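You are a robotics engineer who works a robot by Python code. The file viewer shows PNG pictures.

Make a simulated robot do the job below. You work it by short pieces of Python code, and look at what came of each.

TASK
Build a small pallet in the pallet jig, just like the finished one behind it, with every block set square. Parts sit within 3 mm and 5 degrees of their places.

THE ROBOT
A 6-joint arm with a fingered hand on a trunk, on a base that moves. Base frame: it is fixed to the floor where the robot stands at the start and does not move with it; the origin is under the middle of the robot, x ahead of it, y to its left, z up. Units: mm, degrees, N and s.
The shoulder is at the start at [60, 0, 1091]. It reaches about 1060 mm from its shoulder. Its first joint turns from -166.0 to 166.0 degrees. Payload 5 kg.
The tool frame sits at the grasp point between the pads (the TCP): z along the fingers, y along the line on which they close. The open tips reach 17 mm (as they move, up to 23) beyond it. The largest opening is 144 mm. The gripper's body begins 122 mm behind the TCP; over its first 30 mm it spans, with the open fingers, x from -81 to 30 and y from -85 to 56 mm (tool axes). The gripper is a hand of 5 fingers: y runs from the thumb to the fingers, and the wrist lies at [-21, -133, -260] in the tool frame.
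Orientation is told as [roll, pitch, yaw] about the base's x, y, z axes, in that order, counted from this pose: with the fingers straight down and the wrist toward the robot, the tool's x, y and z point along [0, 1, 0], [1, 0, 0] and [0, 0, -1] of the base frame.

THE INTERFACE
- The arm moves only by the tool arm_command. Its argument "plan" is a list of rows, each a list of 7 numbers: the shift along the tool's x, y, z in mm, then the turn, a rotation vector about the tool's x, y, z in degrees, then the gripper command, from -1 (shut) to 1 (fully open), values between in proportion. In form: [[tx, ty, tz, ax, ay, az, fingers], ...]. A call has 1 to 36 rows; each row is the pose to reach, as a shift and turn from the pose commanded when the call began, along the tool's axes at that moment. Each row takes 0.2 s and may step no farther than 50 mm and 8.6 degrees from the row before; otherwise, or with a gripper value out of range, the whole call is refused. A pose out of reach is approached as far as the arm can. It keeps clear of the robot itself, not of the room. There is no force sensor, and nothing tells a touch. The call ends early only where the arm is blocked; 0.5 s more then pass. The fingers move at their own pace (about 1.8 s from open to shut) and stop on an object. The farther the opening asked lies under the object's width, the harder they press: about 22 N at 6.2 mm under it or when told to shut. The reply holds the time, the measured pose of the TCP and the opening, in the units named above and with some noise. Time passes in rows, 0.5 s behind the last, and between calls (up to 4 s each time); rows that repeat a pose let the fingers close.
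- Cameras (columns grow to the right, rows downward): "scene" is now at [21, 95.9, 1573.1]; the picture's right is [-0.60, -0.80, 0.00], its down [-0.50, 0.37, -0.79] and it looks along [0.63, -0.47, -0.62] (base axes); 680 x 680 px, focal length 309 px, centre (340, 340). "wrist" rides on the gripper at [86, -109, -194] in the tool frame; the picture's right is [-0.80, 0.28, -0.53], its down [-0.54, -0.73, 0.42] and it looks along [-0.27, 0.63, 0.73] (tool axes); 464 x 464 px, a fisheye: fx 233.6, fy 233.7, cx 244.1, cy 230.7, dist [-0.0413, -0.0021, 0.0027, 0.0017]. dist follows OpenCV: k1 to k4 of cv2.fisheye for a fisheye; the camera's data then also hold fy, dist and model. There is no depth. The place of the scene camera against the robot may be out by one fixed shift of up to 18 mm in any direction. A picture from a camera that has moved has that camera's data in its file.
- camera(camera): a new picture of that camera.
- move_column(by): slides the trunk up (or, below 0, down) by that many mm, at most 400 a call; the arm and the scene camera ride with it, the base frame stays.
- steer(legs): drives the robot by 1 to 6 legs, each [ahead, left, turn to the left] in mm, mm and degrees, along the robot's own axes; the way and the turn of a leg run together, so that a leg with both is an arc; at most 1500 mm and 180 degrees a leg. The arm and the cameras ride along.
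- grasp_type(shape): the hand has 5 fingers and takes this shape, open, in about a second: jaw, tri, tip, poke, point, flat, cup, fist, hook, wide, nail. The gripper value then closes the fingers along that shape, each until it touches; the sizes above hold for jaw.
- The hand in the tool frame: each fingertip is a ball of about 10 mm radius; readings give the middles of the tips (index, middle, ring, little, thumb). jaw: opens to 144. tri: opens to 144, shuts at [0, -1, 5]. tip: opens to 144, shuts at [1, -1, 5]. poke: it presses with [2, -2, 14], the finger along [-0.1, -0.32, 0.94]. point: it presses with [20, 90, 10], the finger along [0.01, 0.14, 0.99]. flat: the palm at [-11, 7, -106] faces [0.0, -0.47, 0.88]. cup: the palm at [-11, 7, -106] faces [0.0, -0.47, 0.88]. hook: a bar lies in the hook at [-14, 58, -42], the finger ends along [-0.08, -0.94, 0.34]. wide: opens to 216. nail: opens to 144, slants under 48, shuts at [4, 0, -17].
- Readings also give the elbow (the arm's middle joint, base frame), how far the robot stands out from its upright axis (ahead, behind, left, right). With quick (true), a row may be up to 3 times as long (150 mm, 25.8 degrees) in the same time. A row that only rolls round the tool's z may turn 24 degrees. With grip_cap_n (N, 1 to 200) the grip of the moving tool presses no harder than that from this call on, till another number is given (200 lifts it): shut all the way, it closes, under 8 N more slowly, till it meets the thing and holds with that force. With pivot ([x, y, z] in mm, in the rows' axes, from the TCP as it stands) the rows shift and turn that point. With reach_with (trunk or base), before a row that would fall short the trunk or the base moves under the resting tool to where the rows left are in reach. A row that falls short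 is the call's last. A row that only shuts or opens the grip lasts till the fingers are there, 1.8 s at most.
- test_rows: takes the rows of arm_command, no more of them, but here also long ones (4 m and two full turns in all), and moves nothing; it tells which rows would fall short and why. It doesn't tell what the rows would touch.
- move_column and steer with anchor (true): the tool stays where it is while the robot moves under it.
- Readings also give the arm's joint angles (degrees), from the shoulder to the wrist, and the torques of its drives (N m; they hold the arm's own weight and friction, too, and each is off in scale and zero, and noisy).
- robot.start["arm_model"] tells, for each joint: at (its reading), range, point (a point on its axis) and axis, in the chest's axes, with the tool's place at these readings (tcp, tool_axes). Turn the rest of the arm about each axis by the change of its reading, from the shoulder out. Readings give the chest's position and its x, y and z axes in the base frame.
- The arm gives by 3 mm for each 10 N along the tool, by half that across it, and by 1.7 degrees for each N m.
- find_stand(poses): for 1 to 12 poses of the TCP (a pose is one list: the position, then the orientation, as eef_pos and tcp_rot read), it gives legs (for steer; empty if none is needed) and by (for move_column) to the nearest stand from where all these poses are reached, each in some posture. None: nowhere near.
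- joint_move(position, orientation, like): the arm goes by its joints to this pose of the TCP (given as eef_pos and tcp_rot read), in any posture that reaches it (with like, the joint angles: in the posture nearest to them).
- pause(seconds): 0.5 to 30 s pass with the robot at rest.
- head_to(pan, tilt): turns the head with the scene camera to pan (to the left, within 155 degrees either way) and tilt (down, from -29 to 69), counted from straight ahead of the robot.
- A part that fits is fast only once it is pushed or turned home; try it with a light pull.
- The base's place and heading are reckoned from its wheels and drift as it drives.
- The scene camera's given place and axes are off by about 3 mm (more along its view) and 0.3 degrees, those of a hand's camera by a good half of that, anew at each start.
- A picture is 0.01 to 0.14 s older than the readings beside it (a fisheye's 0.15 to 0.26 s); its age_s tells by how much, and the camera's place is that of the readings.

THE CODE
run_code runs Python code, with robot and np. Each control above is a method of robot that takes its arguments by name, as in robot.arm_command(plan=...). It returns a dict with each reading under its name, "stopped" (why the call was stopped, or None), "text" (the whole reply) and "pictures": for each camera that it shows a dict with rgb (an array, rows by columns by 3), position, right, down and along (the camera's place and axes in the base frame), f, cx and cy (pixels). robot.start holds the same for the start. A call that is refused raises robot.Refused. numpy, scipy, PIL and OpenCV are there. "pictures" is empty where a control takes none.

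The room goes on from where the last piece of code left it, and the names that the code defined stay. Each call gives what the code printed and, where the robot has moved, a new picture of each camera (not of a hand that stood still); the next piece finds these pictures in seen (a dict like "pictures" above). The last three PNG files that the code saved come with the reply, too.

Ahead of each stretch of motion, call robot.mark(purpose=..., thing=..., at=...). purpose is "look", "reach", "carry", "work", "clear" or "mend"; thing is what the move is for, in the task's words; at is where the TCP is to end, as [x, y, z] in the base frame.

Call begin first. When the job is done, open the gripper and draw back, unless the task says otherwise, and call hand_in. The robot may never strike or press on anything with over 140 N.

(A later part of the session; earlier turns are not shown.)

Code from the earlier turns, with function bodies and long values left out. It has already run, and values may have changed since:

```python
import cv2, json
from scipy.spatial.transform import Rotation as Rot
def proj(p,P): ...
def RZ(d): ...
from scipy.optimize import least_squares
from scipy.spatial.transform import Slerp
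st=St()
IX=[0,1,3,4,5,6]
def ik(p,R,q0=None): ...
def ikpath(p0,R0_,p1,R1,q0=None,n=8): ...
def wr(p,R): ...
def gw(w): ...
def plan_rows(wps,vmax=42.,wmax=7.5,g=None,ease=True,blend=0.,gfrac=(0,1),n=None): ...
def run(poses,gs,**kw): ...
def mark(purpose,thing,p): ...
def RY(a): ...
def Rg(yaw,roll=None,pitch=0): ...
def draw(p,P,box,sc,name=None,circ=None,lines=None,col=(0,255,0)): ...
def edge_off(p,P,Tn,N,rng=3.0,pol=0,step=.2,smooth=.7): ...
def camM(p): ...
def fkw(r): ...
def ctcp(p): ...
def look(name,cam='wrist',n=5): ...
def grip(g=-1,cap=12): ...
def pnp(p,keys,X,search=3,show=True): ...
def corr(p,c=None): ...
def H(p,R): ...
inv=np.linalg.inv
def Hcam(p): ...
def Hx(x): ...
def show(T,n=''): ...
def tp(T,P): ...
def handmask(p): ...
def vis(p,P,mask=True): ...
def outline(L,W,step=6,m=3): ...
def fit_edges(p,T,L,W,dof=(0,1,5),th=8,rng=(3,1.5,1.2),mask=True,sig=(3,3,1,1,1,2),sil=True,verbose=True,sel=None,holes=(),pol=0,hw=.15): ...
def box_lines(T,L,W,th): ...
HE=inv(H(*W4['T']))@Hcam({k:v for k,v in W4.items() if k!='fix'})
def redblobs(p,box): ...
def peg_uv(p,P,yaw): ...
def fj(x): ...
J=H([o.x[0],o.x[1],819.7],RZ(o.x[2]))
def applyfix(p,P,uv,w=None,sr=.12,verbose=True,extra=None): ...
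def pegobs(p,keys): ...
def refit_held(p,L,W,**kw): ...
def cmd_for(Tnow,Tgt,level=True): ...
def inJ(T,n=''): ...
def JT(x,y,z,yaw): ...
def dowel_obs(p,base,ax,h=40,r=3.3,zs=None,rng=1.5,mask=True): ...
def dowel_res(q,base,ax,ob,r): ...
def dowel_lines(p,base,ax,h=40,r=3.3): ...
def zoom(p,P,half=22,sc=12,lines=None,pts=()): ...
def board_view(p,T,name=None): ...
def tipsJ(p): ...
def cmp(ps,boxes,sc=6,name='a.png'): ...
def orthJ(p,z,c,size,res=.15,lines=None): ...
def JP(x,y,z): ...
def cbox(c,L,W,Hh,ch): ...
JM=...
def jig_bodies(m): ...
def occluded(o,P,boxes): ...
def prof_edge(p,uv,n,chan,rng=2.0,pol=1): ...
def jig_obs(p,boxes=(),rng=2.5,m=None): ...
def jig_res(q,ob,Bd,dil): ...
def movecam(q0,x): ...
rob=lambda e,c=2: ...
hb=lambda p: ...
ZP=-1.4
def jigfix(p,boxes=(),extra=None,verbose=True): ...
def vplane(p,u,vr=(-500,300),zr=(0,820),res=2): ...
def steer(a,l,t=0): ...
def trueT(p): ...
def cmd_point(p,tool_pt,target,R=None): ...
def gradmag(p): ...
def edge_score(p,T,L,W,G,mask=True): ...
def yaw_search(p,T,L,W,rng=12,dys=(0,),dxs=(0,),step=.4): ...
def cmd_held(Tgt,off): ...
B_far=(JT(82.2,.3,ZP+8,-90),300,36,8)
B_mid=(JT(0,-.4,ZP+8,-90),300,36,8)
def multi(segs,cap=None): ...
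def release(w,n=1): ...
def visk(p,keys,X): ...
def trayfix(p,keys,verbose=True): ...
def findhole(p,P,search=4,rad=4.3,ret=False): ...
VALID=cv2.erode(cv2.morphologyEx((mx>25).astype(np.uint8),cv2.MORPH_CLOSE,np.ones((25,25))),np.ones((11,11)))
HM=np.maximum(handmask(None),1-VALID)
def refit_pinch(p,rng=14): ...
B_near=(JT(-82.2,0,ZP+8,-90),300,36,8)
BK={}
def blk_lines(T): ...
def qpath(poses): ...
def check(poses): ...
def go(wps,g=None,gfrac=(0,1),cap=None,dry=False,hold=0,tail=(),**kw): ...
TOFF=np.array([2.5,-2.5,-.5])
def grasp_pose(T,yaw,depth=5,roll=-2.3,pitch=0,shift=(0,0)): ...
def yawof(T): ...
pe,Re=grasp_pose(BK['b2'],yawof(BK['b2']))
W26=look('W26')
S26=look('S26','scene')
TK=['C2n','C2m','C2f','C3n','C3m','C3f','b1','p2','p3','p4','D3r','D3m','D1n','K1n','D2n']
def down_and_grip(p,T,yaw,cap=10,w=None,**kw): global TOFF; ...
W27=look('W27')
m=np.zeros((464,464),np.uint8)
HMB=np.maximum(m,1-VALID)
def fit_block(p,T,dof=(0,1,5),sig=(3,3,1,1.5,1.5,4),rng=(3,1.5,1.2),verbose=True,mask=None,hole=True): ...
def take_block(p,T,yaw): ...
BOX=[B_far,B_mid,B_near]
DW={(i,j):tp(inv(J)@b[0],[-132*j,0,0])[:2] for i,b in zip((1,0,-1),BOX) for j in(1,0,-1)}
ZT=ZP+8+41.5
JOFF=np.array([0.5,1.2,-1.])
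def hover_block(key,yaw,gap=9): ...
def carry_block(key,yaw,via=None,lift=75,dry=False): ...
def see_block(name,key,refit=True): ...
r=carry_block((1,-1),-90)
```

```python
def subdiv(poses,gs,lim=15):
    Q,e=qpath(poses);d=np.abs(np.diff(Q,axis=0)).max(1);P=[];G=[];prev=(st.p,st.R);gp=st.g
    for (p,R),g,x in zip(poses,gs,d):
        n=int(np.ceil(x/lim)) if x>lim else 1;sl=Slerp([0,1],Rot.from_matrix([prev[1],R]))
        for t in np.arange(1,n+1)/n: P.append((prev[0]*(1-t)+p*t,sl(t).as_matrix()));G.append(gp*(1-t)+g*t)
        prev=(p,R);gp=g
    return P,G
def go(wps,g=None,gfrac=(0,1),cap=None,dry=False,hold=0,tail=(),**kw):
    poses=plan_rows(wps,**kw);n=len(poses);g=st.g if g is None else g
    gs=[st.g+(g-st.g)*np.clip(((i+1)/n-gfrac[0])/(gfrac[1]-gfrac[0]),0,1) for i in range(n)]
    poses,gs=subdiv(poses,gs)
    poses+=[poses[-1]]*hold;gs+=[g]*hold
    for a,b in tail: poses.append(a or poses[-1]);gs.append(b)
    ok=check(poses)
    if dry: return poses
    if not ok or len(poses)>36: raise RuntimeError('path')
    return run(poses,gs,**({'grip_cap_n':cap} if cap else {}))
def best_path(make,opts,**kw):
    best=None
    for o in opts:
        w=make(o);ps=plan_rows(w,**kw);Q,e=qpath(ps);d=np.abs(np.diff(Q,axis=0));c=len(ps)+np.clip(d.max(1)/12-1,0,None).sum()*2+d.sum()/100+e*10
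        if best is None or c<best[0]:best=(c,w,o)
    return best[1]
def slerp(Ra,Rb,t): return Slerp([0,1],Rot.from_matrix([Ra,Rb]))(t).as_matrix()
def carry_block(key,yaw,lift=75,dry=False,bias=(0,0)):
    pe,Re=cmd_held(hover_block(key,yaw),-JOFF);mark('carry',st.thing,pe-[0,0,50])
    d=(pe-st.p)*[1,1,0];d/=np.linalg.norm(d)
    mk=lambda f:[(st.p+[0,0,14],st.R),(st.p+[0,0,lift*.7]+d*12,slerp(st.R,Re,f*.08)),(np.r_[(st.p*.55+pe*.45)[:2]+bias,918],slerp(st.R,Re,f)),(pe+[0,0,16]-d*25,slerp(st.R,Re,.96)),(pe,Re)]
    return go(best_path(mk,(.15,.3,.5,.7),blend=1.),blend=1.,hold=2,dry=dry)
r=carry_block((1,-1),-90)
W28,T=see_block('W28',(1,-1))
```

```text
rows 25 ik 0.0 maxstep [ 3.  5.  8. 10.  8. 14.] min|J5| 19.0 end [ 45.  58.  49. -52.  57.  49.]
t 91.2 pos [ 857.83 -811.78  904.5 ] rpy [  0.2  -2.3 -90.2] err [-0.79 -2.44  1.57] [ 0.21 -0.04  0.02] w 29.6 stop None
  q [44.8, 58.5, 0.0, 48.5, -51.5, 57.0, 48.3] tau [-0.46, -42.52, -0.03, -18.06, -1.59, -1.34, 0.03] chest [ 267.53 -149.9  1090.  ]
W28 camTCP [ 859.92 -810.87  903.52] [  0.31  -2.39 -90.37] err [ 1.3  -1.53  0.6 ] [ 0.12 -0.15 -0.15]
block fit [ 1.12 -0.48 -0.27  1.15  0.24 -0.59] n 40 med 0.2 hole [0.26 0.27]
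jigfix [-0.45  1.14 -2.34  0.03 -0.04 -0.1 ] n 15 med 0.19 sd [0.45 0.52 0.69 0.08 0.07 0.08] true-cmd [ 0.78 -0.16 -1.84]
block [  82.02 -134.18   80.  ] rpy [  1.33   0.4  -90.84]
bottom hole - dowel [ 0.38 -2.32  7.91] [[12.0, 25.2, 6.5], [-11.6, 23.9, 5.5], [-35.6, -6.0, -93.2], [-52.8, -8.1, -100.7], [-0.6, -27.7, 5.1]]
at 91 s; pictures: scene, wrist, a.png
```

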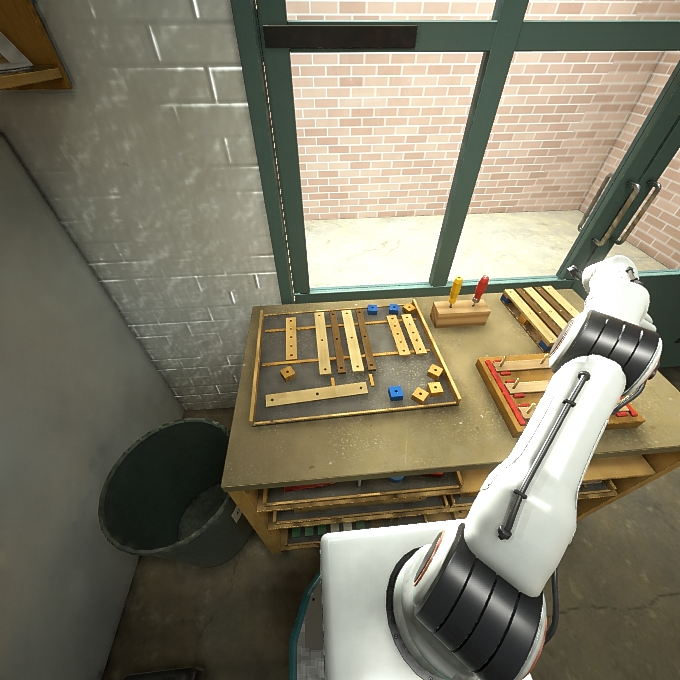

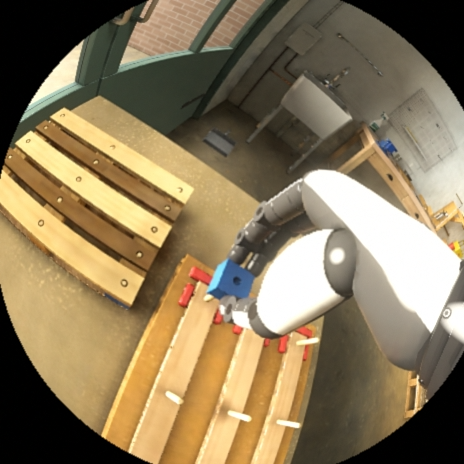

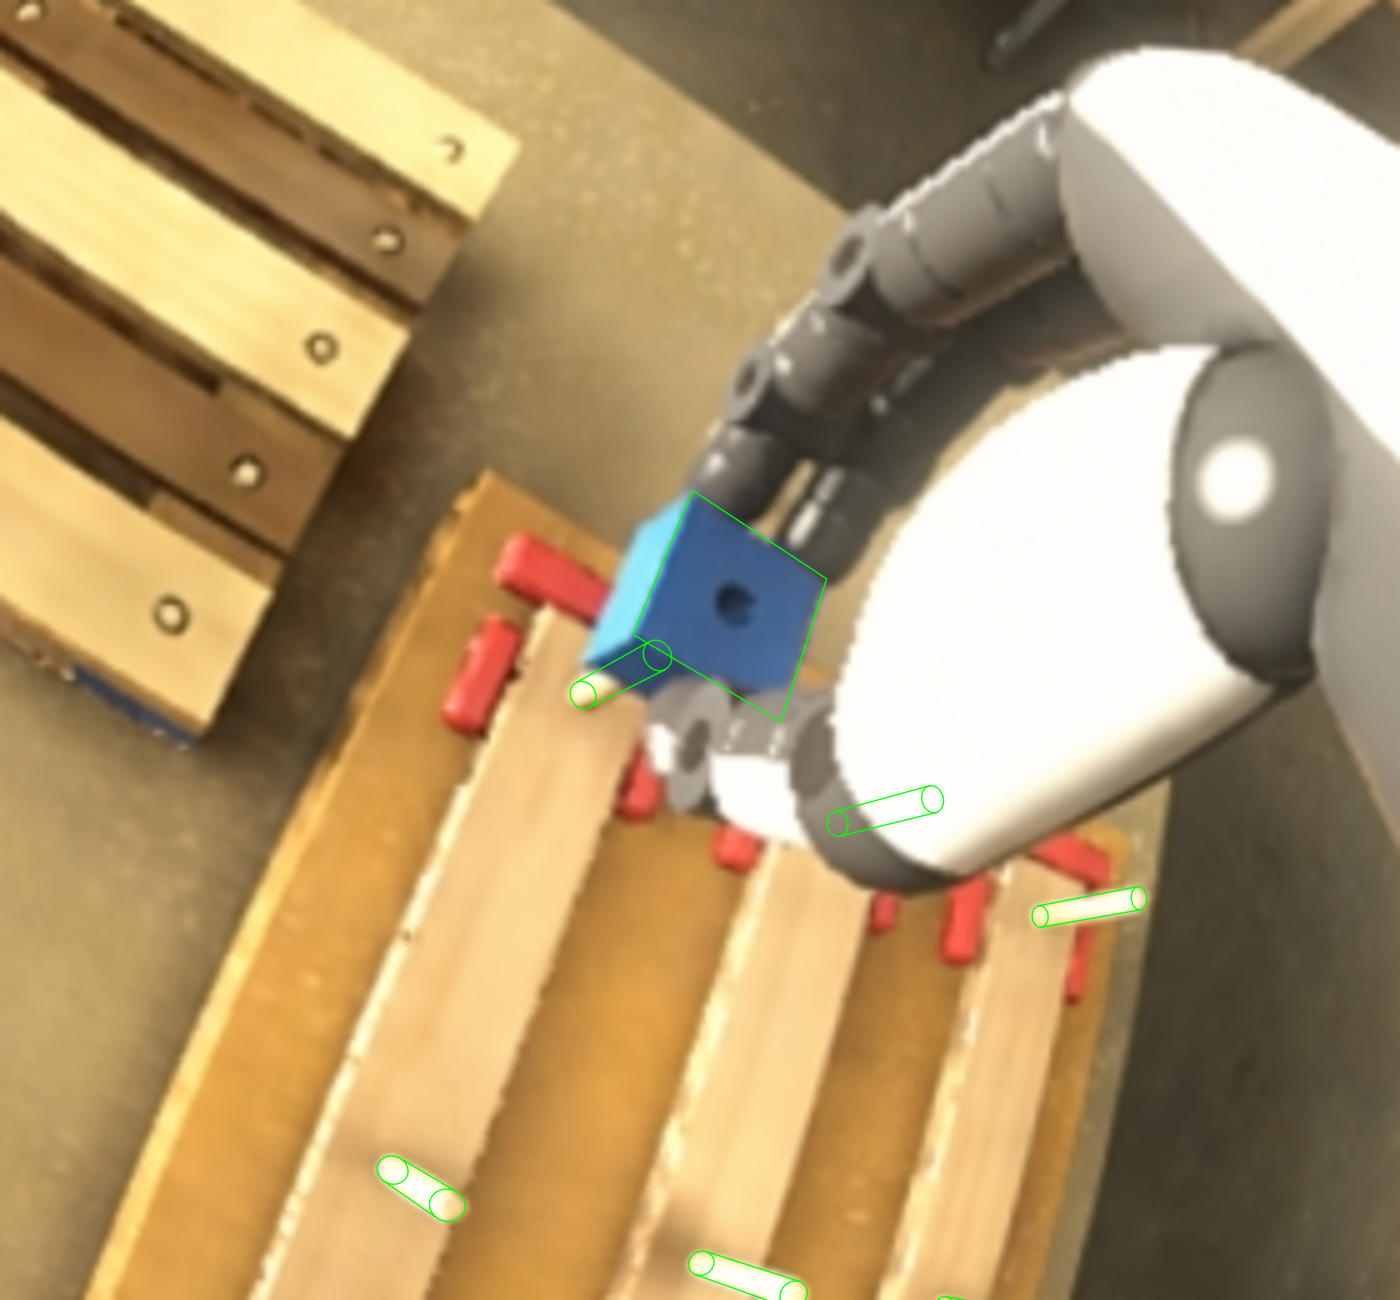

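```python
def dowel_mid_obs(p,boxes,keys,zmin=0,mask=None):
    """middle-line points of the standing dowels, from both silhouette edges"""
    q=corr(p);out=[];ax=np.array([0,0,1.])
    for k in keys:
        z0=max(zmin,DTOP.get(k,0));zs=np.arange(z0+5,38,4.)
        if not len(zs):continue
        C=tp(J,[*DW[k],ZP+8])+zs[:,None]*ax;N=np.cross(C-q['position'],ax);N/=np.linalg.norm(N,axis=1)[:,None];Tn=np.tile(ax,(len(C),1))
        ok=vis(p,C+6*N)&vis(p,C-6*N)&~occluded(q['position'],C,[(T@H([0,0,1],np.eye(3)),L+10,W+10,th+2) for T,L,W,th in boxes if (T[2,3]>J[2,3]+ZP+8+z0+3)])
        o1,m1=edge_off(p,C+3.8*N,Tn,N,1.8,smooth=.5);o2,m2=edge_off(p,C-3.8*N,Tn,-N,1.8,smooth=.5)
        ok&=(m1>3)&(m2>3)&(np.abs(o1+o2)<1.3)
        for i in np.where(ok)[0]:
            t=proj(q,C[i]+ax)-proj(q,C[i]-ax);out.append((C[i],proj(q,C[i]+N[i]*(o1[i]-o2[i])/2),np.array([-t[1],t[0]])/np.linalg.norm(t)))
    return [np.array([o[i] for o in out]).reshape(-1,3 if i==0 else 2) for i in range(3)]
DTOP={}
def box_edge_obs(p,items,boxes,rng):
    """top edges of lying parts that no other part hides"""
    q=corr(p);Ps=[];uvs=[];ns=[]
    for T,L,W,th in items:
        P0,N0=outline(L,W,12 if L>50 else 7);P=tp(T,P0);N=N0@T[:3,:3].T;Tn=np.cross(N,T[:3,2])
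        oth=[(A@H([0,0,1],np.eye(3)),l+8,w+8,h+1) for A,l,w,h in boxes if A is not T and A[2,3]>T[2,3]+3]
        k=vis(p,P+3*N)&vis(p,P-3*N)&~occluded(q['position'],P,oth)
        if not k.any():continue
        P,N,Tn=P[k],N[k],Tn[k];o,m=edge_off(p,P,Tn,N,rng);g=m>4
        t=proj(q,P+Tn)-proj(q,P-Tn);n=np.c_[-t[:,1],t[:,0]];n/=np.linalg.norm(n,axis=1)[:,None]
        Ps.append(P[g]);uvs.append(proj(q,P+o[:,None]*N)[g]);ns.append(n[g])
    return [np.concatenate(x) if x else np.zeros((0,3 if i==0 else 2)) for i,x in enumerate((Ps,uvs,ns))]
def jigfix(p,boxes=(),verbose=True,items=None):
    p['fix']=np.array([0,.8,-1.2,0,0,-.08]);q0=corr({k:v for k,v in p.items() if k!='fix'});Bd=jig_bodies(JM);items=BOX[:3] if items is None else items
    for it,rg in enumerate((3.5,2,1.5)):
        ob=jig_obs(p,boxes,rg);de=dowel_mid_obs(p,boxes,list(DW));be=box_edge_obs(p,items,boxes,rg*.9)
        def f(x,det=False):
            q=movecam(q0,x);R=[jig_res(q,ob,Bd,JM['dil']),((proj(q,de[0])-de[1])*de[2]).sum(1),((proj(q,be[0])-be[1])*be[2]).sum(1)]
            if det:return R
            return np.r_[rob(R[0]/.4),rob(R[1]/.5),rob(R[2]/.9),(x[:3]-[0,.8,-1.2])/1.3,(x[3:]-[0,0,-.08])/.08]
        o=least_squares(f,p['fix']);p['fix']=o.x
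    if verbose: print('jigfix',o.x,[(len(R),round(float(np.median(np.abs(R))),2) if len(R) else 0) for R in f(o.x,True)],'sd',np.sqrt(np.diag(inv(o.jac.T@o.jac)))[:3].round(2),'true-cmd',trueT(p)[:3,3]-p['cmd'][0])
jigfix(W28,BOX+[(T,36,36,24)]);T=Hcam(W28)@st.held;inJ(T)
r=go([cmd_for(T,hover_block((1,-1),-90,3))],vmax=4,ease=False,hold=2)
W29,T=see_block('W29',(1,-1))
```

```text
jigfix [-0.99  1.31 -1.79  0.04 -0.03  0.01] [(15, 0.33), (36, 0.06), (100, 0.28)] sd [0.35 0.38 0.46] true-cmd [ 0.42 -0.1  -1.3 ]
 [  81.66 -134.12   80.53] rpy [  1.33   0.41 -90.73]
rows 4 ik 0.0 maxstep [0. 0. 1. 1. 0. 1.] min|J5| 57.0 end [ 44.  59.  49. -53.  57.  49.]
t 92.2 pos [ 859.52 -808.03  897.2 ] rpy [ -1.3  -2.5 -89.8] err [ 0.26 -1.09 -0.34] [ 0.38  0.12 -0.39] w 29.8 stop None
  q [44.2, 59.4, 0.0, 47.8, -52.9, 58.0, 47.8] tau [-1.22, -41.78, -0.17, -17.44, -1.8, -1.46, 0.17] chest [ 267.5  -149.81 1090.1 ]
W29 camTCP [ 861.12 -807.27  897.33] [ -1.27  -2.59 -89.88] err [ 1.87 -0.33 -0.2 ] [ 0.29  0.08 -0.46]
block fit [ 0.05 -0.03 -0.3   0.5  -0.28 -0.16] n 40 med 0.15 hole [0.23 0.31]
jigfix [-1.16  0.56 -1.65  0.04 -0.04  0.08] [(14, 0.41), (36, 0.12), (99, 0.29)] sd [0.35 0.37 0.47] true-cmd [ 0.97  0.25 -1.99]
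block [  82.74 -131.39   74.11] rpy [  0.26  -0.11 -90.4 ]
bottom hole - dowel [0.65 0.26 2.01] [[12.0, 25.2, 6.5], [-11.6, 23.9, 5.5], [-35.6, -6.0, -93.2], [-52.8, -8.1, -100.7], [-0.3, -27.5, 4.5]]
at 92 s; pictures: scene, wrist, a.png
```

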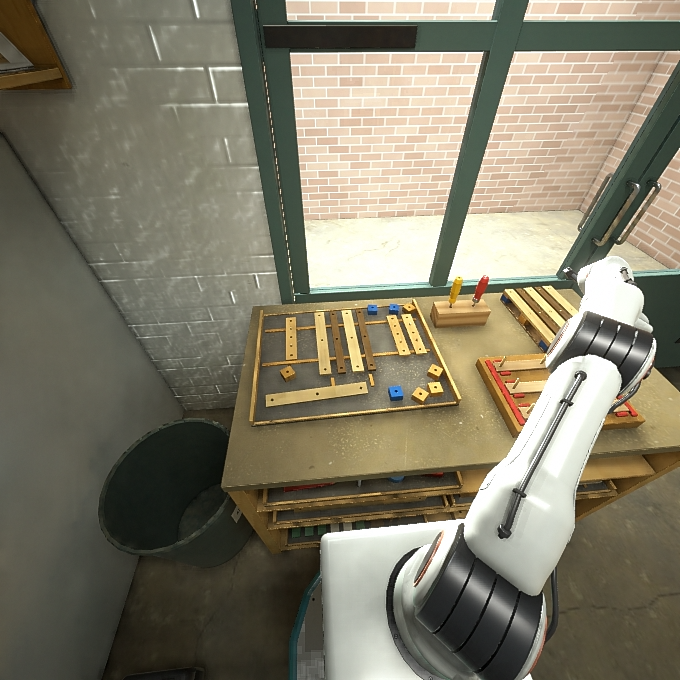

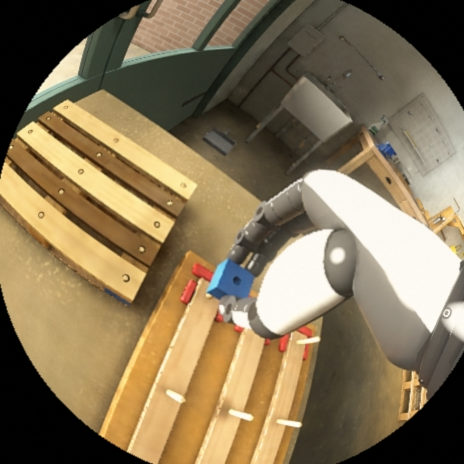

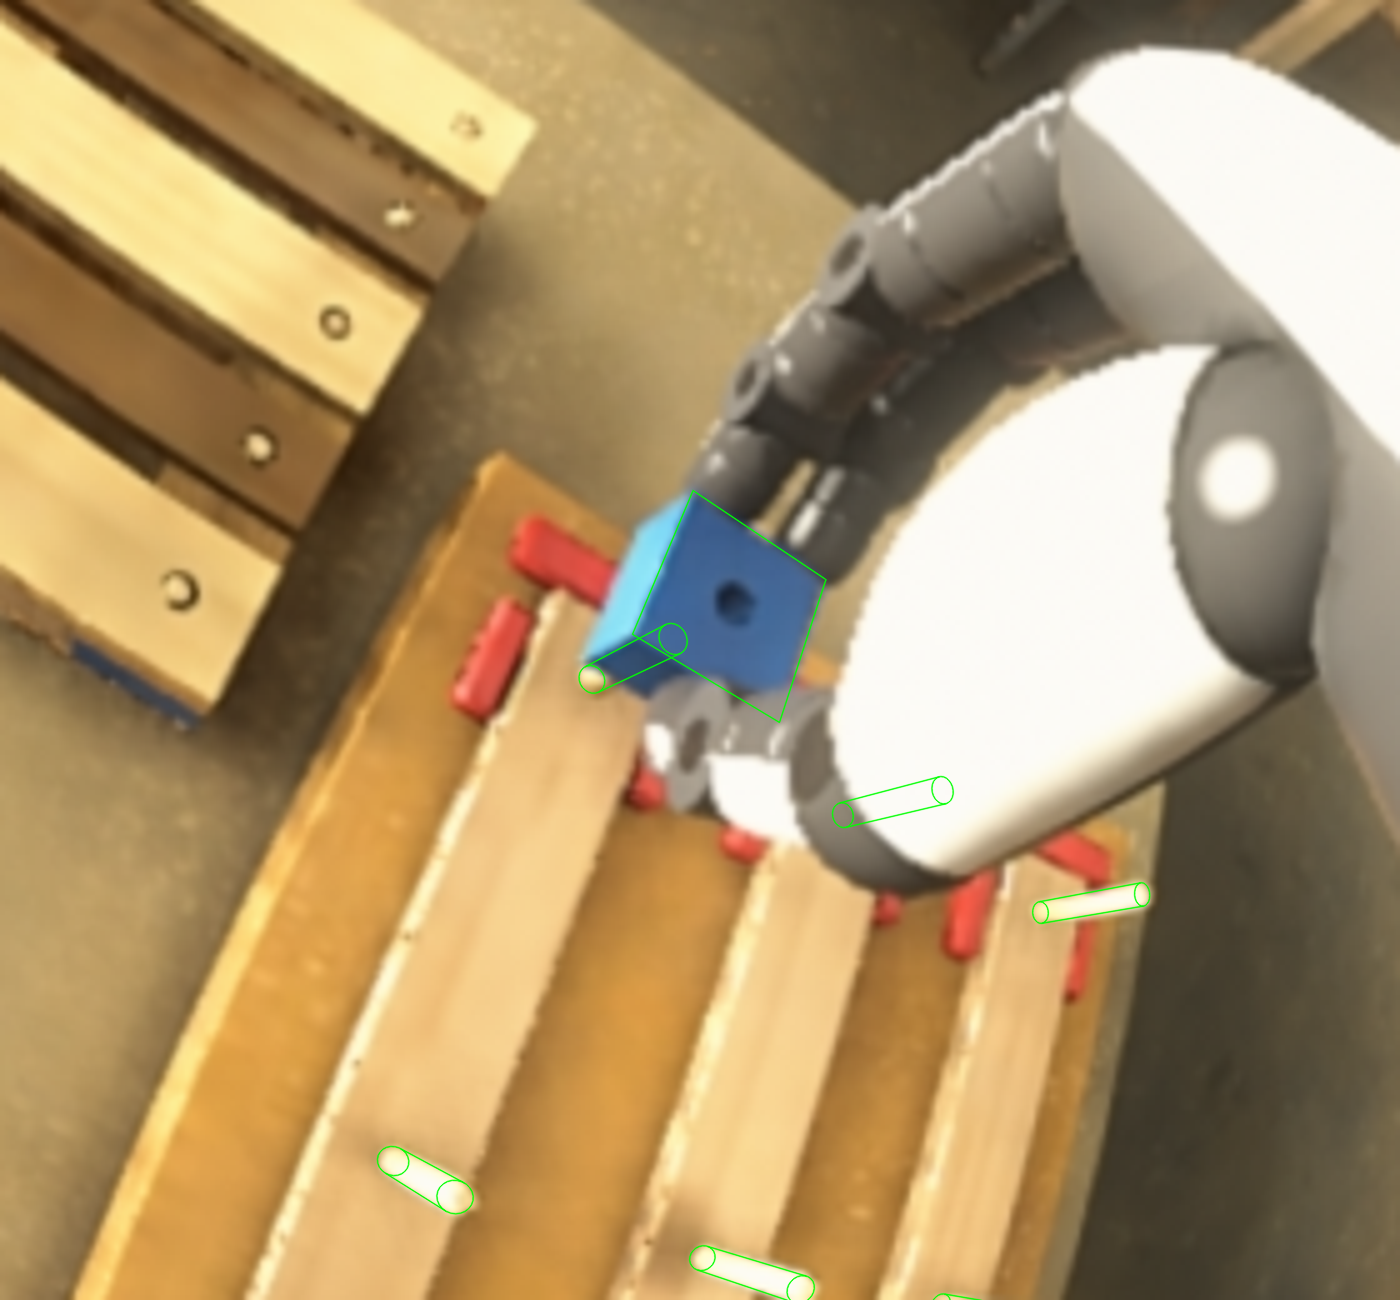

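```python
ps=[cmd_for(T,hover_block((1,-1),-90,z)) for z in(1,-2,-5,-9,-9)]
r=run(ps,[-1]*5)
W30,T=see_block('W30',(1,-1))
```

```text
t 93.5 pos [ 858.58 -808.74  887.1 ] rpy [ -1.2  -2.5 -89.3] err [-0.15 -1.47  0.56] [ 0.27 -0.24 -0.29] w 29.9 stop None
  q [44.4, 59.8, 0.0, 48.6, -52.8, 56.5, 48.6] tau [-0.59, -41.76, -0.58, -17.47, -1.73, -1.35, 0.15] chest [ 267.5  -149.81 1090.1 ]
W30 camTCP [ 859.52 -808.21  886.75] [ -1.42  -2.53 -89.26] err [ 0.79 -0.94  0.21] [ 0.24 -0.02 -0.26]
block fit [ 0.09 -0.13 -0.28  0.08 -0.2  -0.06] n 40 med 0.13 hole [0.24 0.32]
jigfix [ 0.46  0.47 -2.29  0.03 -0.06  0.01] [(14, 0.33), (36, 0.09), (95, 0.3)] sd [0.33 0.36 0.45] true-cmd [ 1.45 -0.38 -2.21]
block [  82.57 -132.42   62.61] rpy [  0.21  -0.26 -89.91]
bottom hole - dowel [ 0.46 -0.83 -9.49] [[12.0, 25.2, 6.5], [-11.6, 23.9, 5.5], [-35.6, -6.0, -93.2], [-52.8, -8.1, -100.7], [-0.3, -27.5, 4.5]]
at 94 s; pictures: scene, wrist, a.png
```

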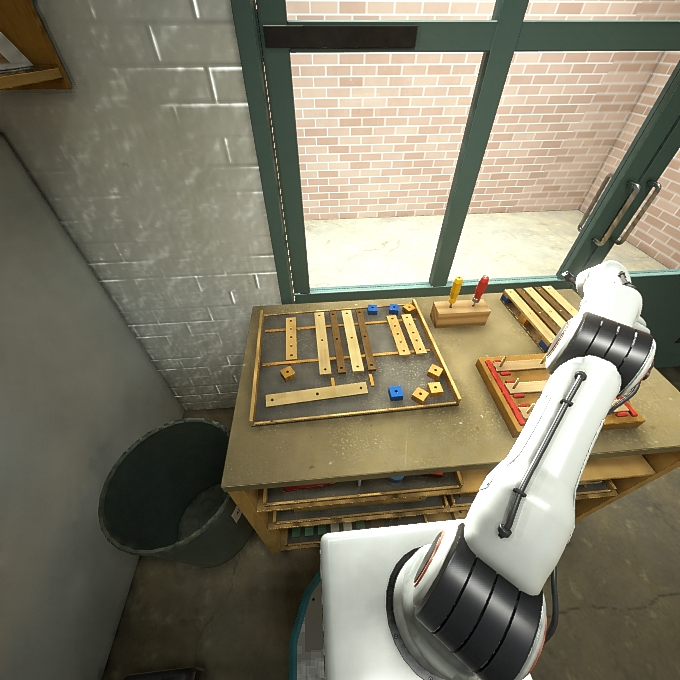

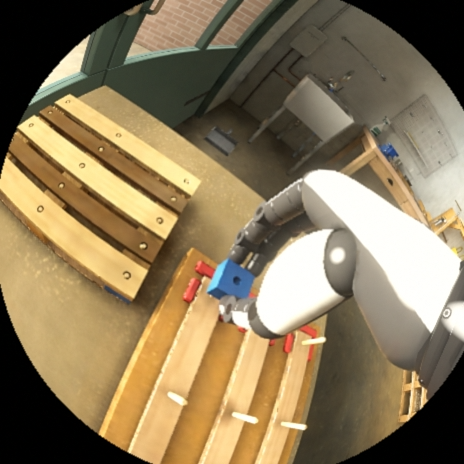

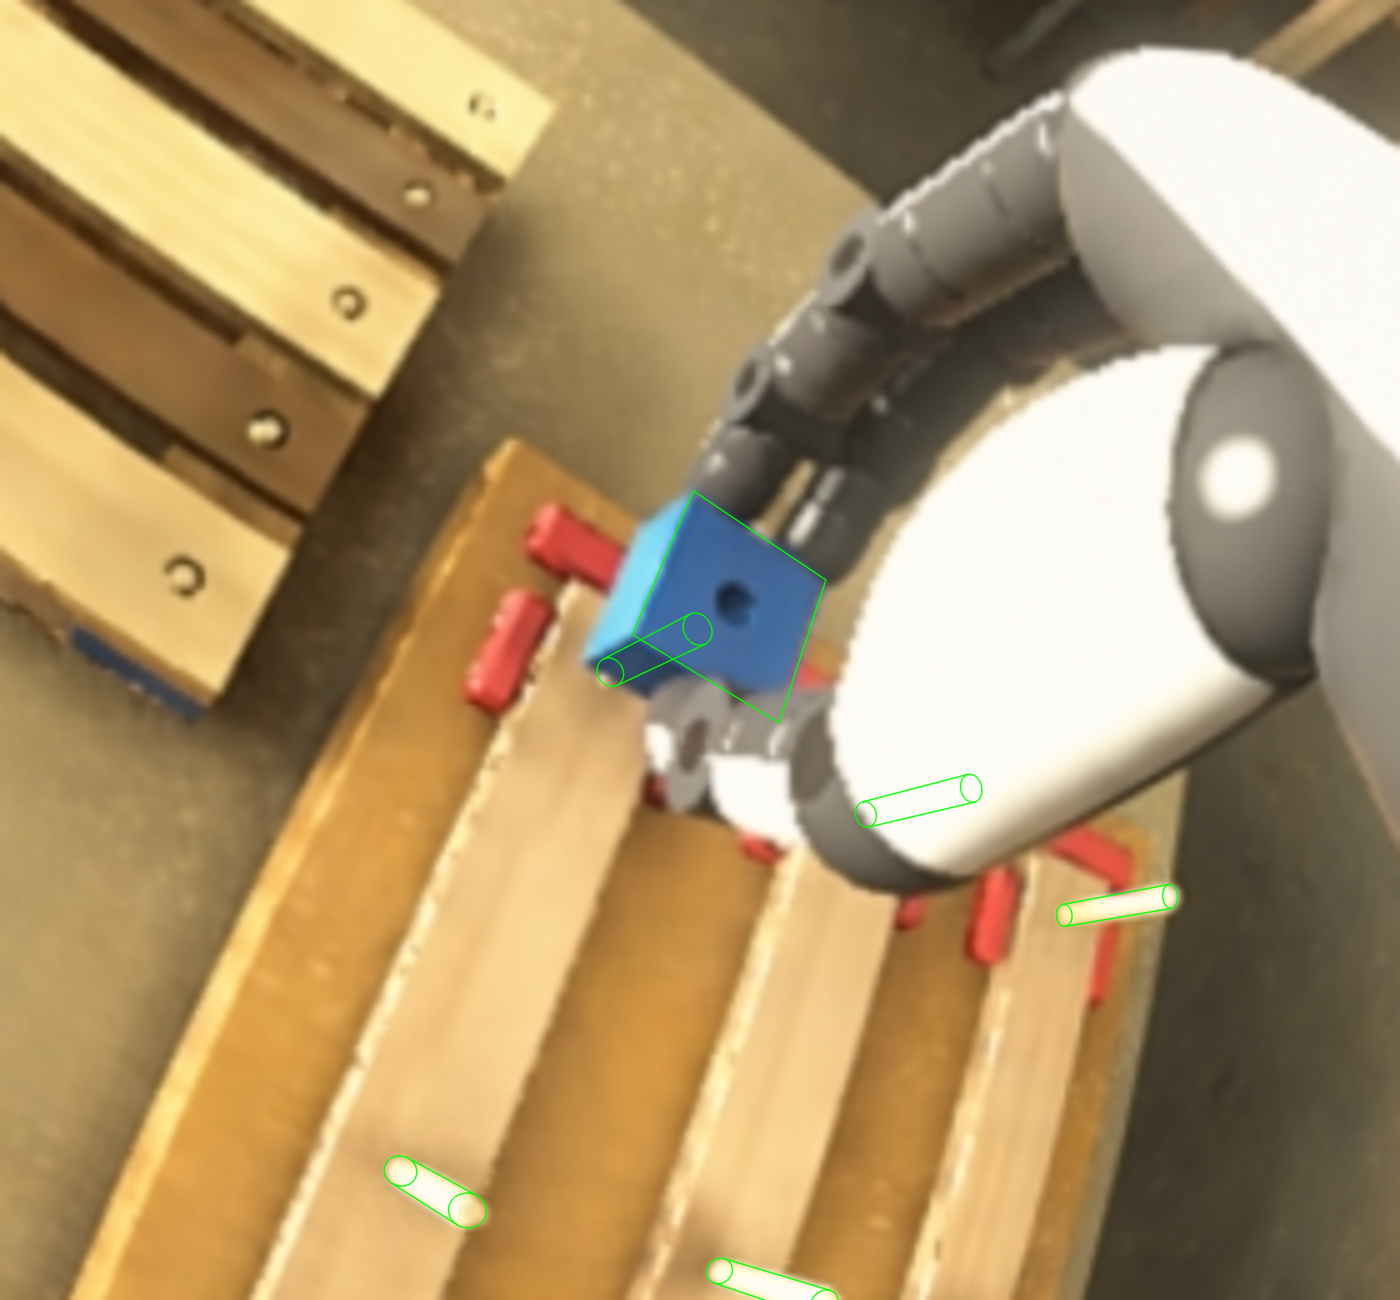

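```python
ps=[cmd_for(T,JT(*DW[(1,-1)],ZP+32+z,-90)) for z in(26,17,9,3,0,-2,-2)]
r=run(ps,[-1]*len(ps))
W31=look('W31');T=Hcam(W31)@st.held;jigfix(W31,BOX+[(T,36,36,24)]);T=Hcam(W31)@st.held;inJ(T,'no slip')
T=fit_block(W31,JT(*DW[(1,-1)],ZP+32,-90),dof=(0,1,2,5),sig=(1,1,1,1,1,4),hole=False);inJ(T,'block')
draw(W31,[],(170,220,310,360),8,'a.png',lines=blk_lines(JT(*DW[(1,-1)],ZP+32,-90))[:2]+dowel_lines(W31,tp(J,[*DW[(1,-1)],ZP+32]),np.array([0,0,1.]),17,3.6));
```

```text
t 95.1 pos [ 859.47 -809.61  852.8 ] rpy [ -1.5  -2.5 -89.2] err [ 1.09 -3.06  0.26] [ 0.01 -0.15 -0.11] w 29.8 stop None
  q [44.3, 62.3, 0.0, 48.8, -53.6, 54.1, 51.5] tau [-1.2, -40.82, -0.36, -16.63, -1.35, -1.55, 0.2] chest [ 267.28 -149.77 1090.1 ]
W31 camTCP [ 859.78 -808.66  853.55] [ -1.51  -2.52 -89.15] err [ 1.4  -2.1   1.01] [-0.01 -0.14 -0.06]
jigfix [-0.25  1.42 -2.72  0.02 -0.05 -0.04] [(20, 0.46), (35, 0.14), (90, 0.36)] sd [0.28 0.32 0.42] true-cmd [ 1.22 -0.56 -1.82]
no slip [  81.98 -131.9    29.  ] rpy [  0.12  -0.25 -89.85]
block fit [-0.4   0.04 -0.62  0.    0.   -0.13] n 40 med 0.28 hole [-0.05  0.  ]
block [  82.24 -131.3    29.98] rpy [  0.     0.   -90.13]
at 95 s; pictures: scene, wrist, a.png
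```

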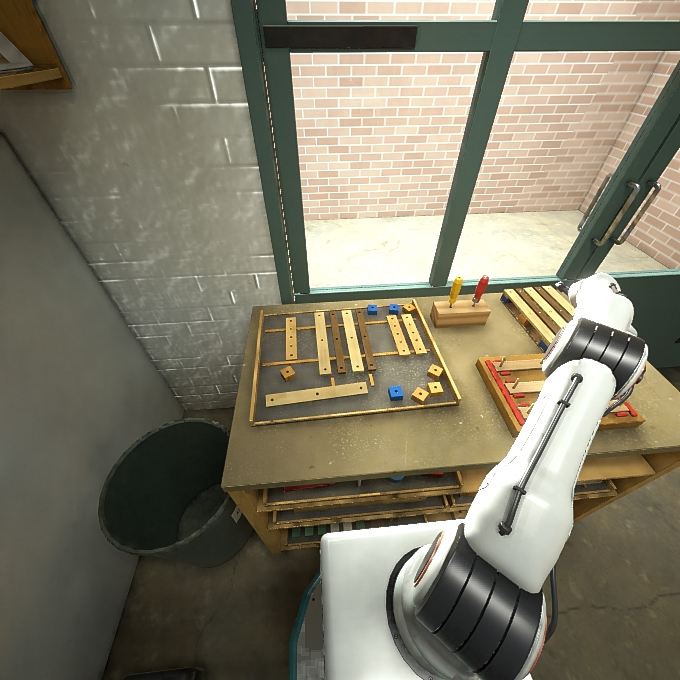

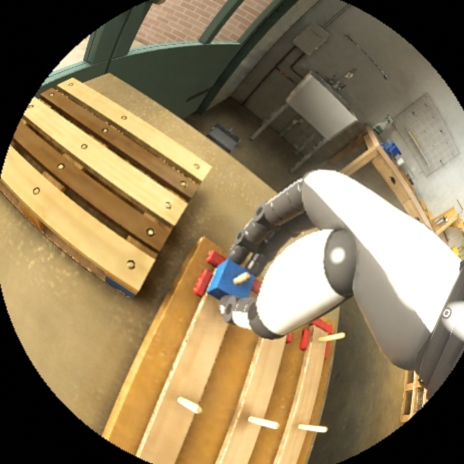

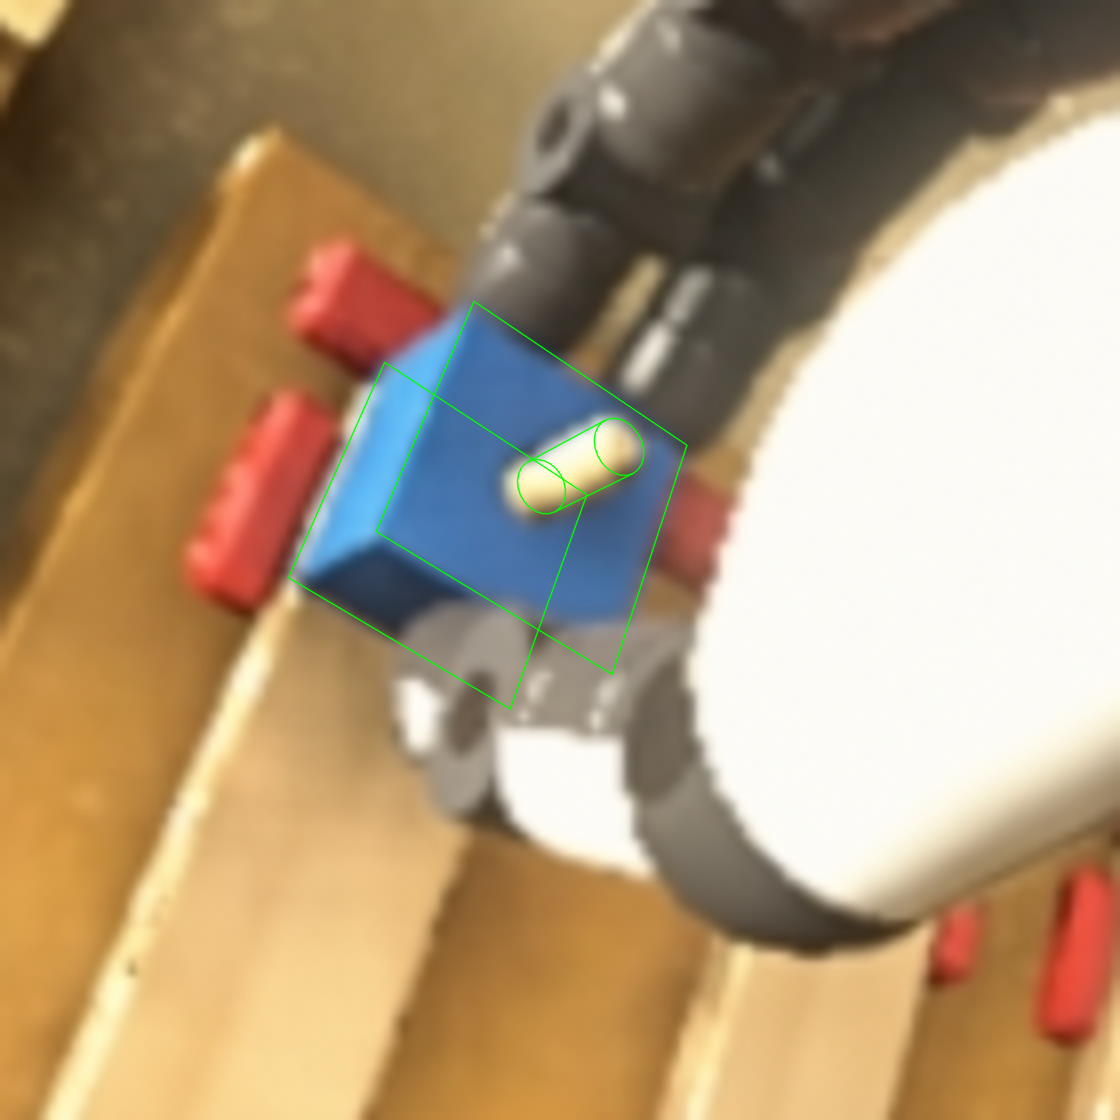

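```python
PLACED={(1,-1):(T,36,36,24)};PLACED[(1,-1)]=(JT(*DW[(1,-1)],ZP+31.5,-90),36,36,24);DTOP[(1,-1)]=24;BOX.append(PLACED[(1,-1)])
TOFF=np.array([2.8,0.5,-.3])
qh=[24,30,0,113,60,31,-111]
for k in('b1','p2','p3','p4','p1','b3','b4','p5'):
    for dy in(-90,0,90):
        y=yawof(BK[k])+dy;pe,Re=grasp_pose(BK[k],y);q,e=ikpath(np.array([900,-284,850.]),Rg(19),pe,Re,qh);print(k,round(y),q[IX].round(0),round(e,1),round(wr(pe,Re)))
```

```text
b1 -89 [-11.  29. 116. 148. -64. -26.] 0.0 473
b1 1 [  13.   16.  137.  139.   17. -160.] 0.0 355
b1 91 [  21.   38.  101.   18.   77. -159.] 0.0 549
p2 -44 [  22.   15.  135.  164.    3. -147.] 83.3 358
p2 46 [  32.   27.  119.   49.   51. -142.] 0.0 457
p2 136 [  13.   42.   91.  -14.   89. -172.] 81.5 625
p3 -88 [  4.  28. 118. 136. -55. -35.] 0.0 466
p3 2 [  30.   21.  129.   98.   23. -137.] 0.0 402
p3 92 [  31.   45.   88.    7.   89. -167.] 0.0 606
p4 -130 [  6.  44.  91. 164. -81. -13.] 41.1 635
p4 -40 [ 15.  26. 121.  82. -18. -52.] 0.0 448
p4 50 [  33.   41.   95.   35.   62. -136.] 0.0 575
p1 -61 [-37.  48.  81. 158. -77. -36.] 0.0 632
p1 29 [ -21.   33.  109.   95.    7. -105.] 0.0 511
p1 119 [ -13.   59.   61.   11.   92. -149.] 0.0 698
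b3 -99 [ -7.  81.  22. 164. -92. -40.] 89.7 884
b3 -9 [  4.  67.  45. -15.  33.   2.] 0.0 735
b3 81 [  12.   85.   12.   14.   89. -126.] 93.5 898
b4 -107 [ -2.  81.  22. 164. -92. -38.] 97.2 894
b4 -17 [  9.  69.  43. -19.  34.   6.] 0.0 739
b4 73 [  18.   85.   12.   15.   87. -123.] 92.7 897
p5 -63 [  5.  86.  12. -57.  73.  48.] 14.2 787
p5 27 [ 20.  86.  12.  16.  65. -77.] 23.3 799
p5 117 [  18.   84.   12.   -7.  110. -171.] 169.1 1001
at 95 s; pictures: none, as the robot has not moved
```

```python
def to_hover(k,yaw,w=48,up=40,rise=42,bias=(0,0),**kw):
    pe,Re=grasp_pose(BK[k],yaw,**kw);mark('reach',st.thing,pe);ph=pe+[0,0,up]
    d=(ph-st.p)*[1,1,0];d/=np.linalg.norm(d)
    mk=lambda f:[(st.p+[0,0,rise],st.R),(np.r_[(st.p*.5+ph*.5)[:2]+bias,915],slerp(st.R,Re,f)),(ph+[0,0,22]-d*35,slerp(st.R,Re,.95)),(ph,Re)]
    return go(best_path(mk,(.2,.35,.5,.7),blend=1.2),blend=1.2,hold=2,g=gw(w),gfrac=(.3,.8))
release(48)
r=to_hover('b3',-9.3,w=46,bias=(-70,60),depth=3.5)
TK=['C2n','C2m','C2f','C3n','C3m','C3f','D3r','D3m','D1n','K1n','D2n','D1m','K1m','D2m','D1f','K1f','D2f']
W32=look('W32');S32=look('S32','scene');trayfix(W32,TK)
BK['b3']=fit_block(W32,BK['b3'],mask=HM,hole=False);show(BK['b3'])
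draw(W32,[],(150,200,300,350),7,'a.png',lines=blk_lines(BK['b3']));
draw(S32,[],(470,340,650,440),7,'b.png',lines=[blk_lines(b[0])[0] for b in PLACED.values()]);
```

```text
t 96.8 pos [ 859.28 -808.63  852.1 ] rpy [ -1.5  -2.5 -89.2] err [ 0.89 -2.08 -0.44] [ 0.01 -0.15 -0.11] w 47.0 stop None
  q [44.3, 62.3, 0.0, 48.9, -53.6, 54.0, 51.6] tau [0.24, -41.37, -0.19, -17.3, -1.62, -1.15, 0.16] chest [ 267.53 -149.9  1090.1 ]
rows 22 ik 0.0 maxstep [3. 6. 9. 6. 5. 9.] min|J5| 28.0 end [  4.  64.  46. -16.  36.  -0.]
t 101.9 pos [1204.07 -210.78  855.4 ] rpy [-0.  -2.5 -9.6] err [-1.05 -4.24  0.58] [-0.03 -0.2  -0.3 ] w 45.6 stop None
  q [3.9, 63.3, 0.0, 46.6, -15.4, 35.8, 0.1] tau [-0.08, -42.57, 0.16, -18.36, -0.04, -2.05, 0.07] chest [ 268.9  -148.55 1090.8 ]
W32 camTCP [1204.88 -210.06  856.04] [-0.02 -2.45 -9.64] err [-0.24 -3.53  1.21] [-0.05 -0.14 -0.35]
fix [ 1.07  3.21 -0.    0.04 -0.03  0.05] res px [0.16 0.33 0.32 0.22 0.3  0.14 0.1  0.36 0.07]
['C2m', 'C2f', 'C3m', 'C3f', 'K1m', 'D2m', 'D1f', 'K1f', 'D2f'] true-cmd [ 1.   -0.13  1.2 ]
block fit [0.22 0.42 0.   0.   0.   1.93] n 41 med 0.11 hole [0.01 0.02]
 [1207.72 -205.57  813.  ] rpy [ 0.    0.   -7.36]
at 102 s; pictures: scene, wrist, a.png, b.png
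```

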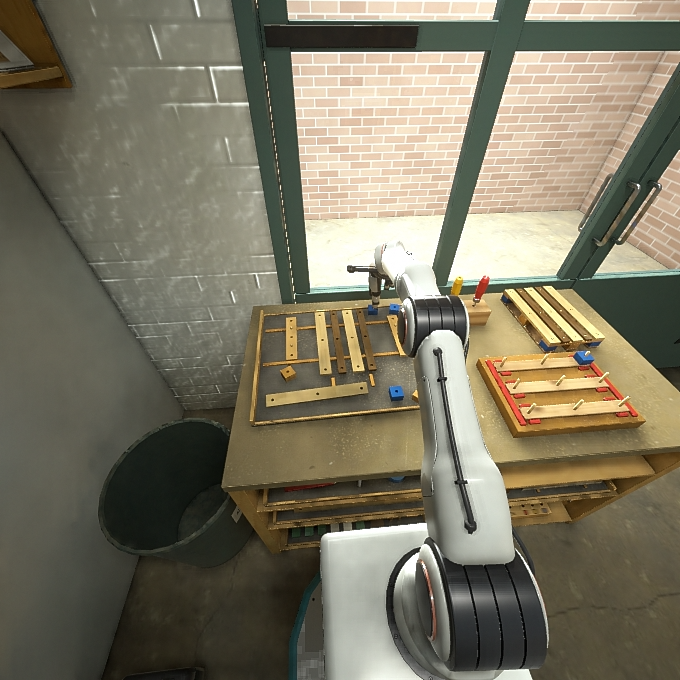

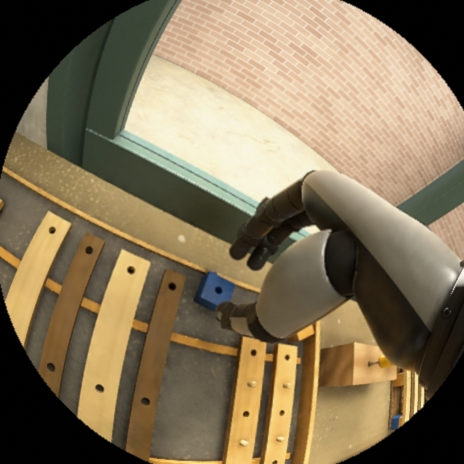

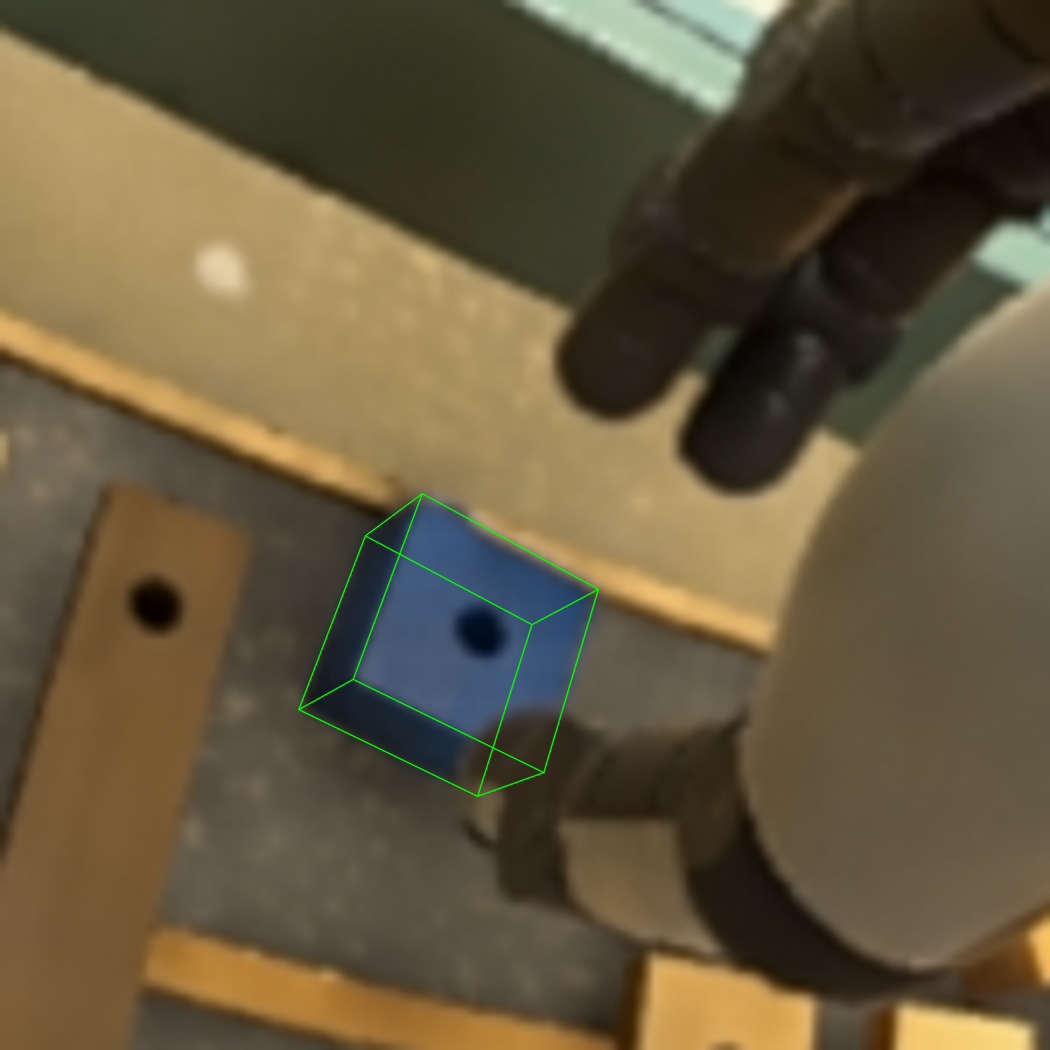

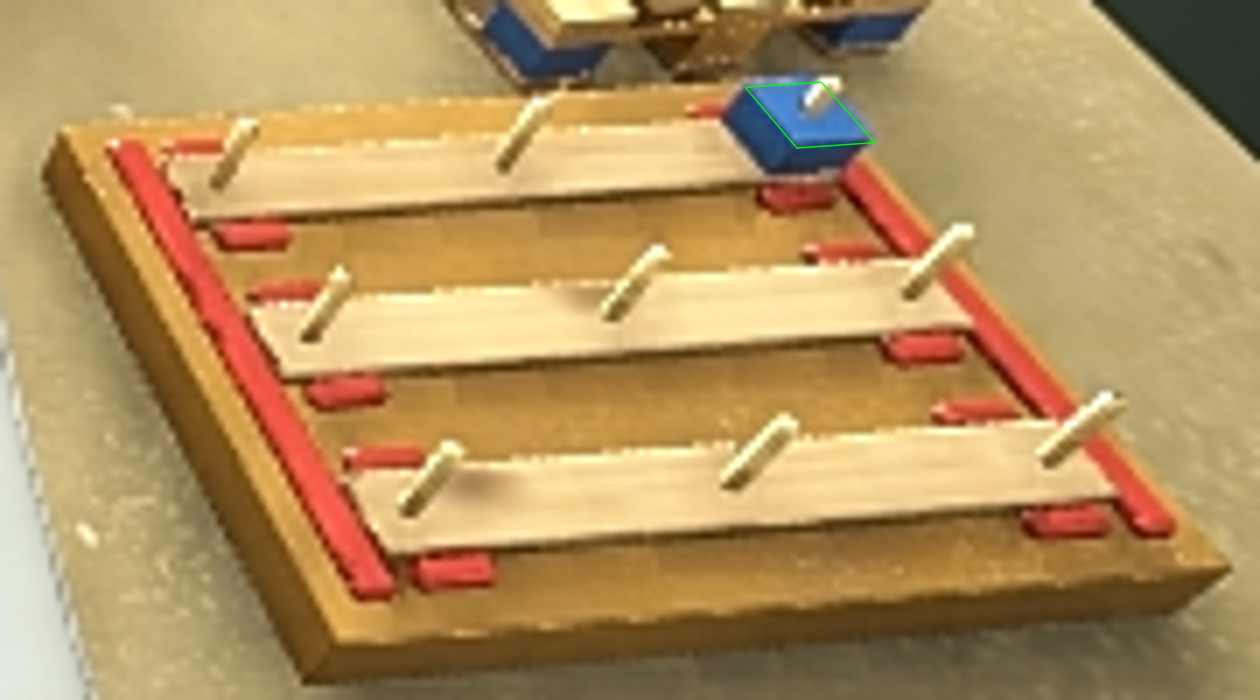

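```python
cnt=[33]
def nm(): cnt[0]+=1;return 'W%d'%cnt[0]
def grip_block(p,k,yaw,**kw):
    r=down_and_grip(p,BK[k],yaw,**kw);print(r['fingertips']);q=look(nm());trayfix(q,TK);T=take_block(q,BK[k],yaw);st.held0=st.held.copy()
    draw(q,[],(190,230,290,330),6,'b.png',lines=blk_lines(T));return q,T
def see_block(name,key):
    p=look(name);T=fit_block(p,Hcam(p)@st.held0,dof=range(6),sig=(1.5,1.5,.5,1.2,1.2,3));st.held=inv(Hcam(p))@T
    jigfix(p,BOX+[(T,36,36,24)],items=BOX);T=Hcam(p)@st.held;inJ(T,'block');st.err=tp(inv(J)@T,[0,0,-24])-[*DW[key],ZT];print('bottom hole - dowel',st.err,p['r']['fingertips'])
    L=blk_lines(T)[:1]+sum([dowel_lines(p,tp(J,[*DW[k],ZP+8]),np.array([0,0,1.]),41,3.6) for k in DW],[])
    draw(p,[],(90,160,370,420),4,'a.png',lines=L);return p,T
q,T=grip_block(W32,'b3',-7.4,depth=3.5)
assert 28<st.r['gripper_width']<36
r=carry_block((1,1),0,bias=(-30,20))
p,T=see_block(nm(),(1,1))
```

```text
rows 6 ik 0.0 maxstep [0. 1. 1. 2. 1. 2.] min|J5| 33.0 end [  4.  68.  45. -12.  33.  -3.]
t 104.4 pos [1208.44 -208.3   813.4 ] rpy [ 0.4 -2.1 -7.7] err [ 1.23 -2.79  0.08] [ 0.42  0.15 -0.28] w 32.6 stop None
  q [4.3, 68.2, 0.0, 43.5, -11.7, 33.8, -3.6] tau [0.33, -43.8, -0.02, -17.59, 0.06, -2.13, 0.06] chest [ 268.99 -148.52 1090.8 ]
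[[12.1, 25.1, 6.7], [-12.1, 26.9, 5.2], [-35.2, -10.5, -81.0], [-51.1, -11.6, -90.6], [0.1, -26.6, 4.7]]
W34 camTCP [1210.11 -207.05  814.72] [ 0.31 -2.24 -7.65] err [ 2.9  -1.54  1.4 ] [ 0.31  0.02 -0.24]
fix [ 0.61  0.84 -0.64  0.01 -0.02 -0.03] res px [0.09 0.35 0.21 0.15 0.3  0.08 0.37 0.06]
['C2m', 'C2f', 'C3m', 'C3f', 'D2m', 'D1f', 'K1f', 'D2f'] true-cmd [ 3.54 -0.73  0.78]
block fit [ 4.58 -0.61  0.    0.    0.    3.43] n 39 med 0.11 hole [-0.04  0.07]
block [1212.18 -206.76  813.  ] rpy [ 0.    0.   -3.92]
in tool [-0.34  1.44  1.15] rpy [179.83  -2.28  86.25]
rows 17 ik 0.0 maxstep [ 4.  7. 10.  7.  4. 10.] min|J5| 23.0 end [ 46.  31.  97.  43.  38. -91.]
t 108.7 pos [ 863.27 -546.23  901.7 ] rpy [ 0.2 -2.2 -4.8] err [ 0.1  -2.24 -1.2 ] [-0.11  0.07 -0.15] w 31.9 stop None
  q [45.4, 30.7, 0.0, 96.6, 42.4, 37.4, -90.9] tau [-0.01, -31.9, -0.44, -16.07, 1.36, 0.24, 0.14] chest [ 267.15 -150.02 1090.8 ]
W35 camTCP [ 864.69 -542.83  900.44] [ 0.35 -2.28 -4.72] err [ 1.51  1.17 -2.46] [ 0.03 -0.02 -0.07]
block fit [ 1.18 -1.26 -0.22  2.4   0.9  -0.28] n 41 med 0.33 hole [-0.18  0.3 ]
jigfix [-1.27 -0.55 -0.57  0.08 -0.   -0.14] [(126, 0.16), (33, 0.31), (187, 0.19)] sd [0.34 0.22 0.39] true-cmd [ 0.03  0.6  -3.14]
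block [ 82.92 130.43  78.73] rpy [ 2.5   0.88 -0.47]
bottom hole - dowel [ 0.36 -0.82  6.66] [[12.1, 24.9, 6.1], [-12.1, 26.9, 5.2], [-35.4, -5.7, -92.4], [-51.5, -8.2, -99.2], [0.1, -26.6, 4.7]]
at 109 s; pictures: scene, wrist, b.png, a.png
```

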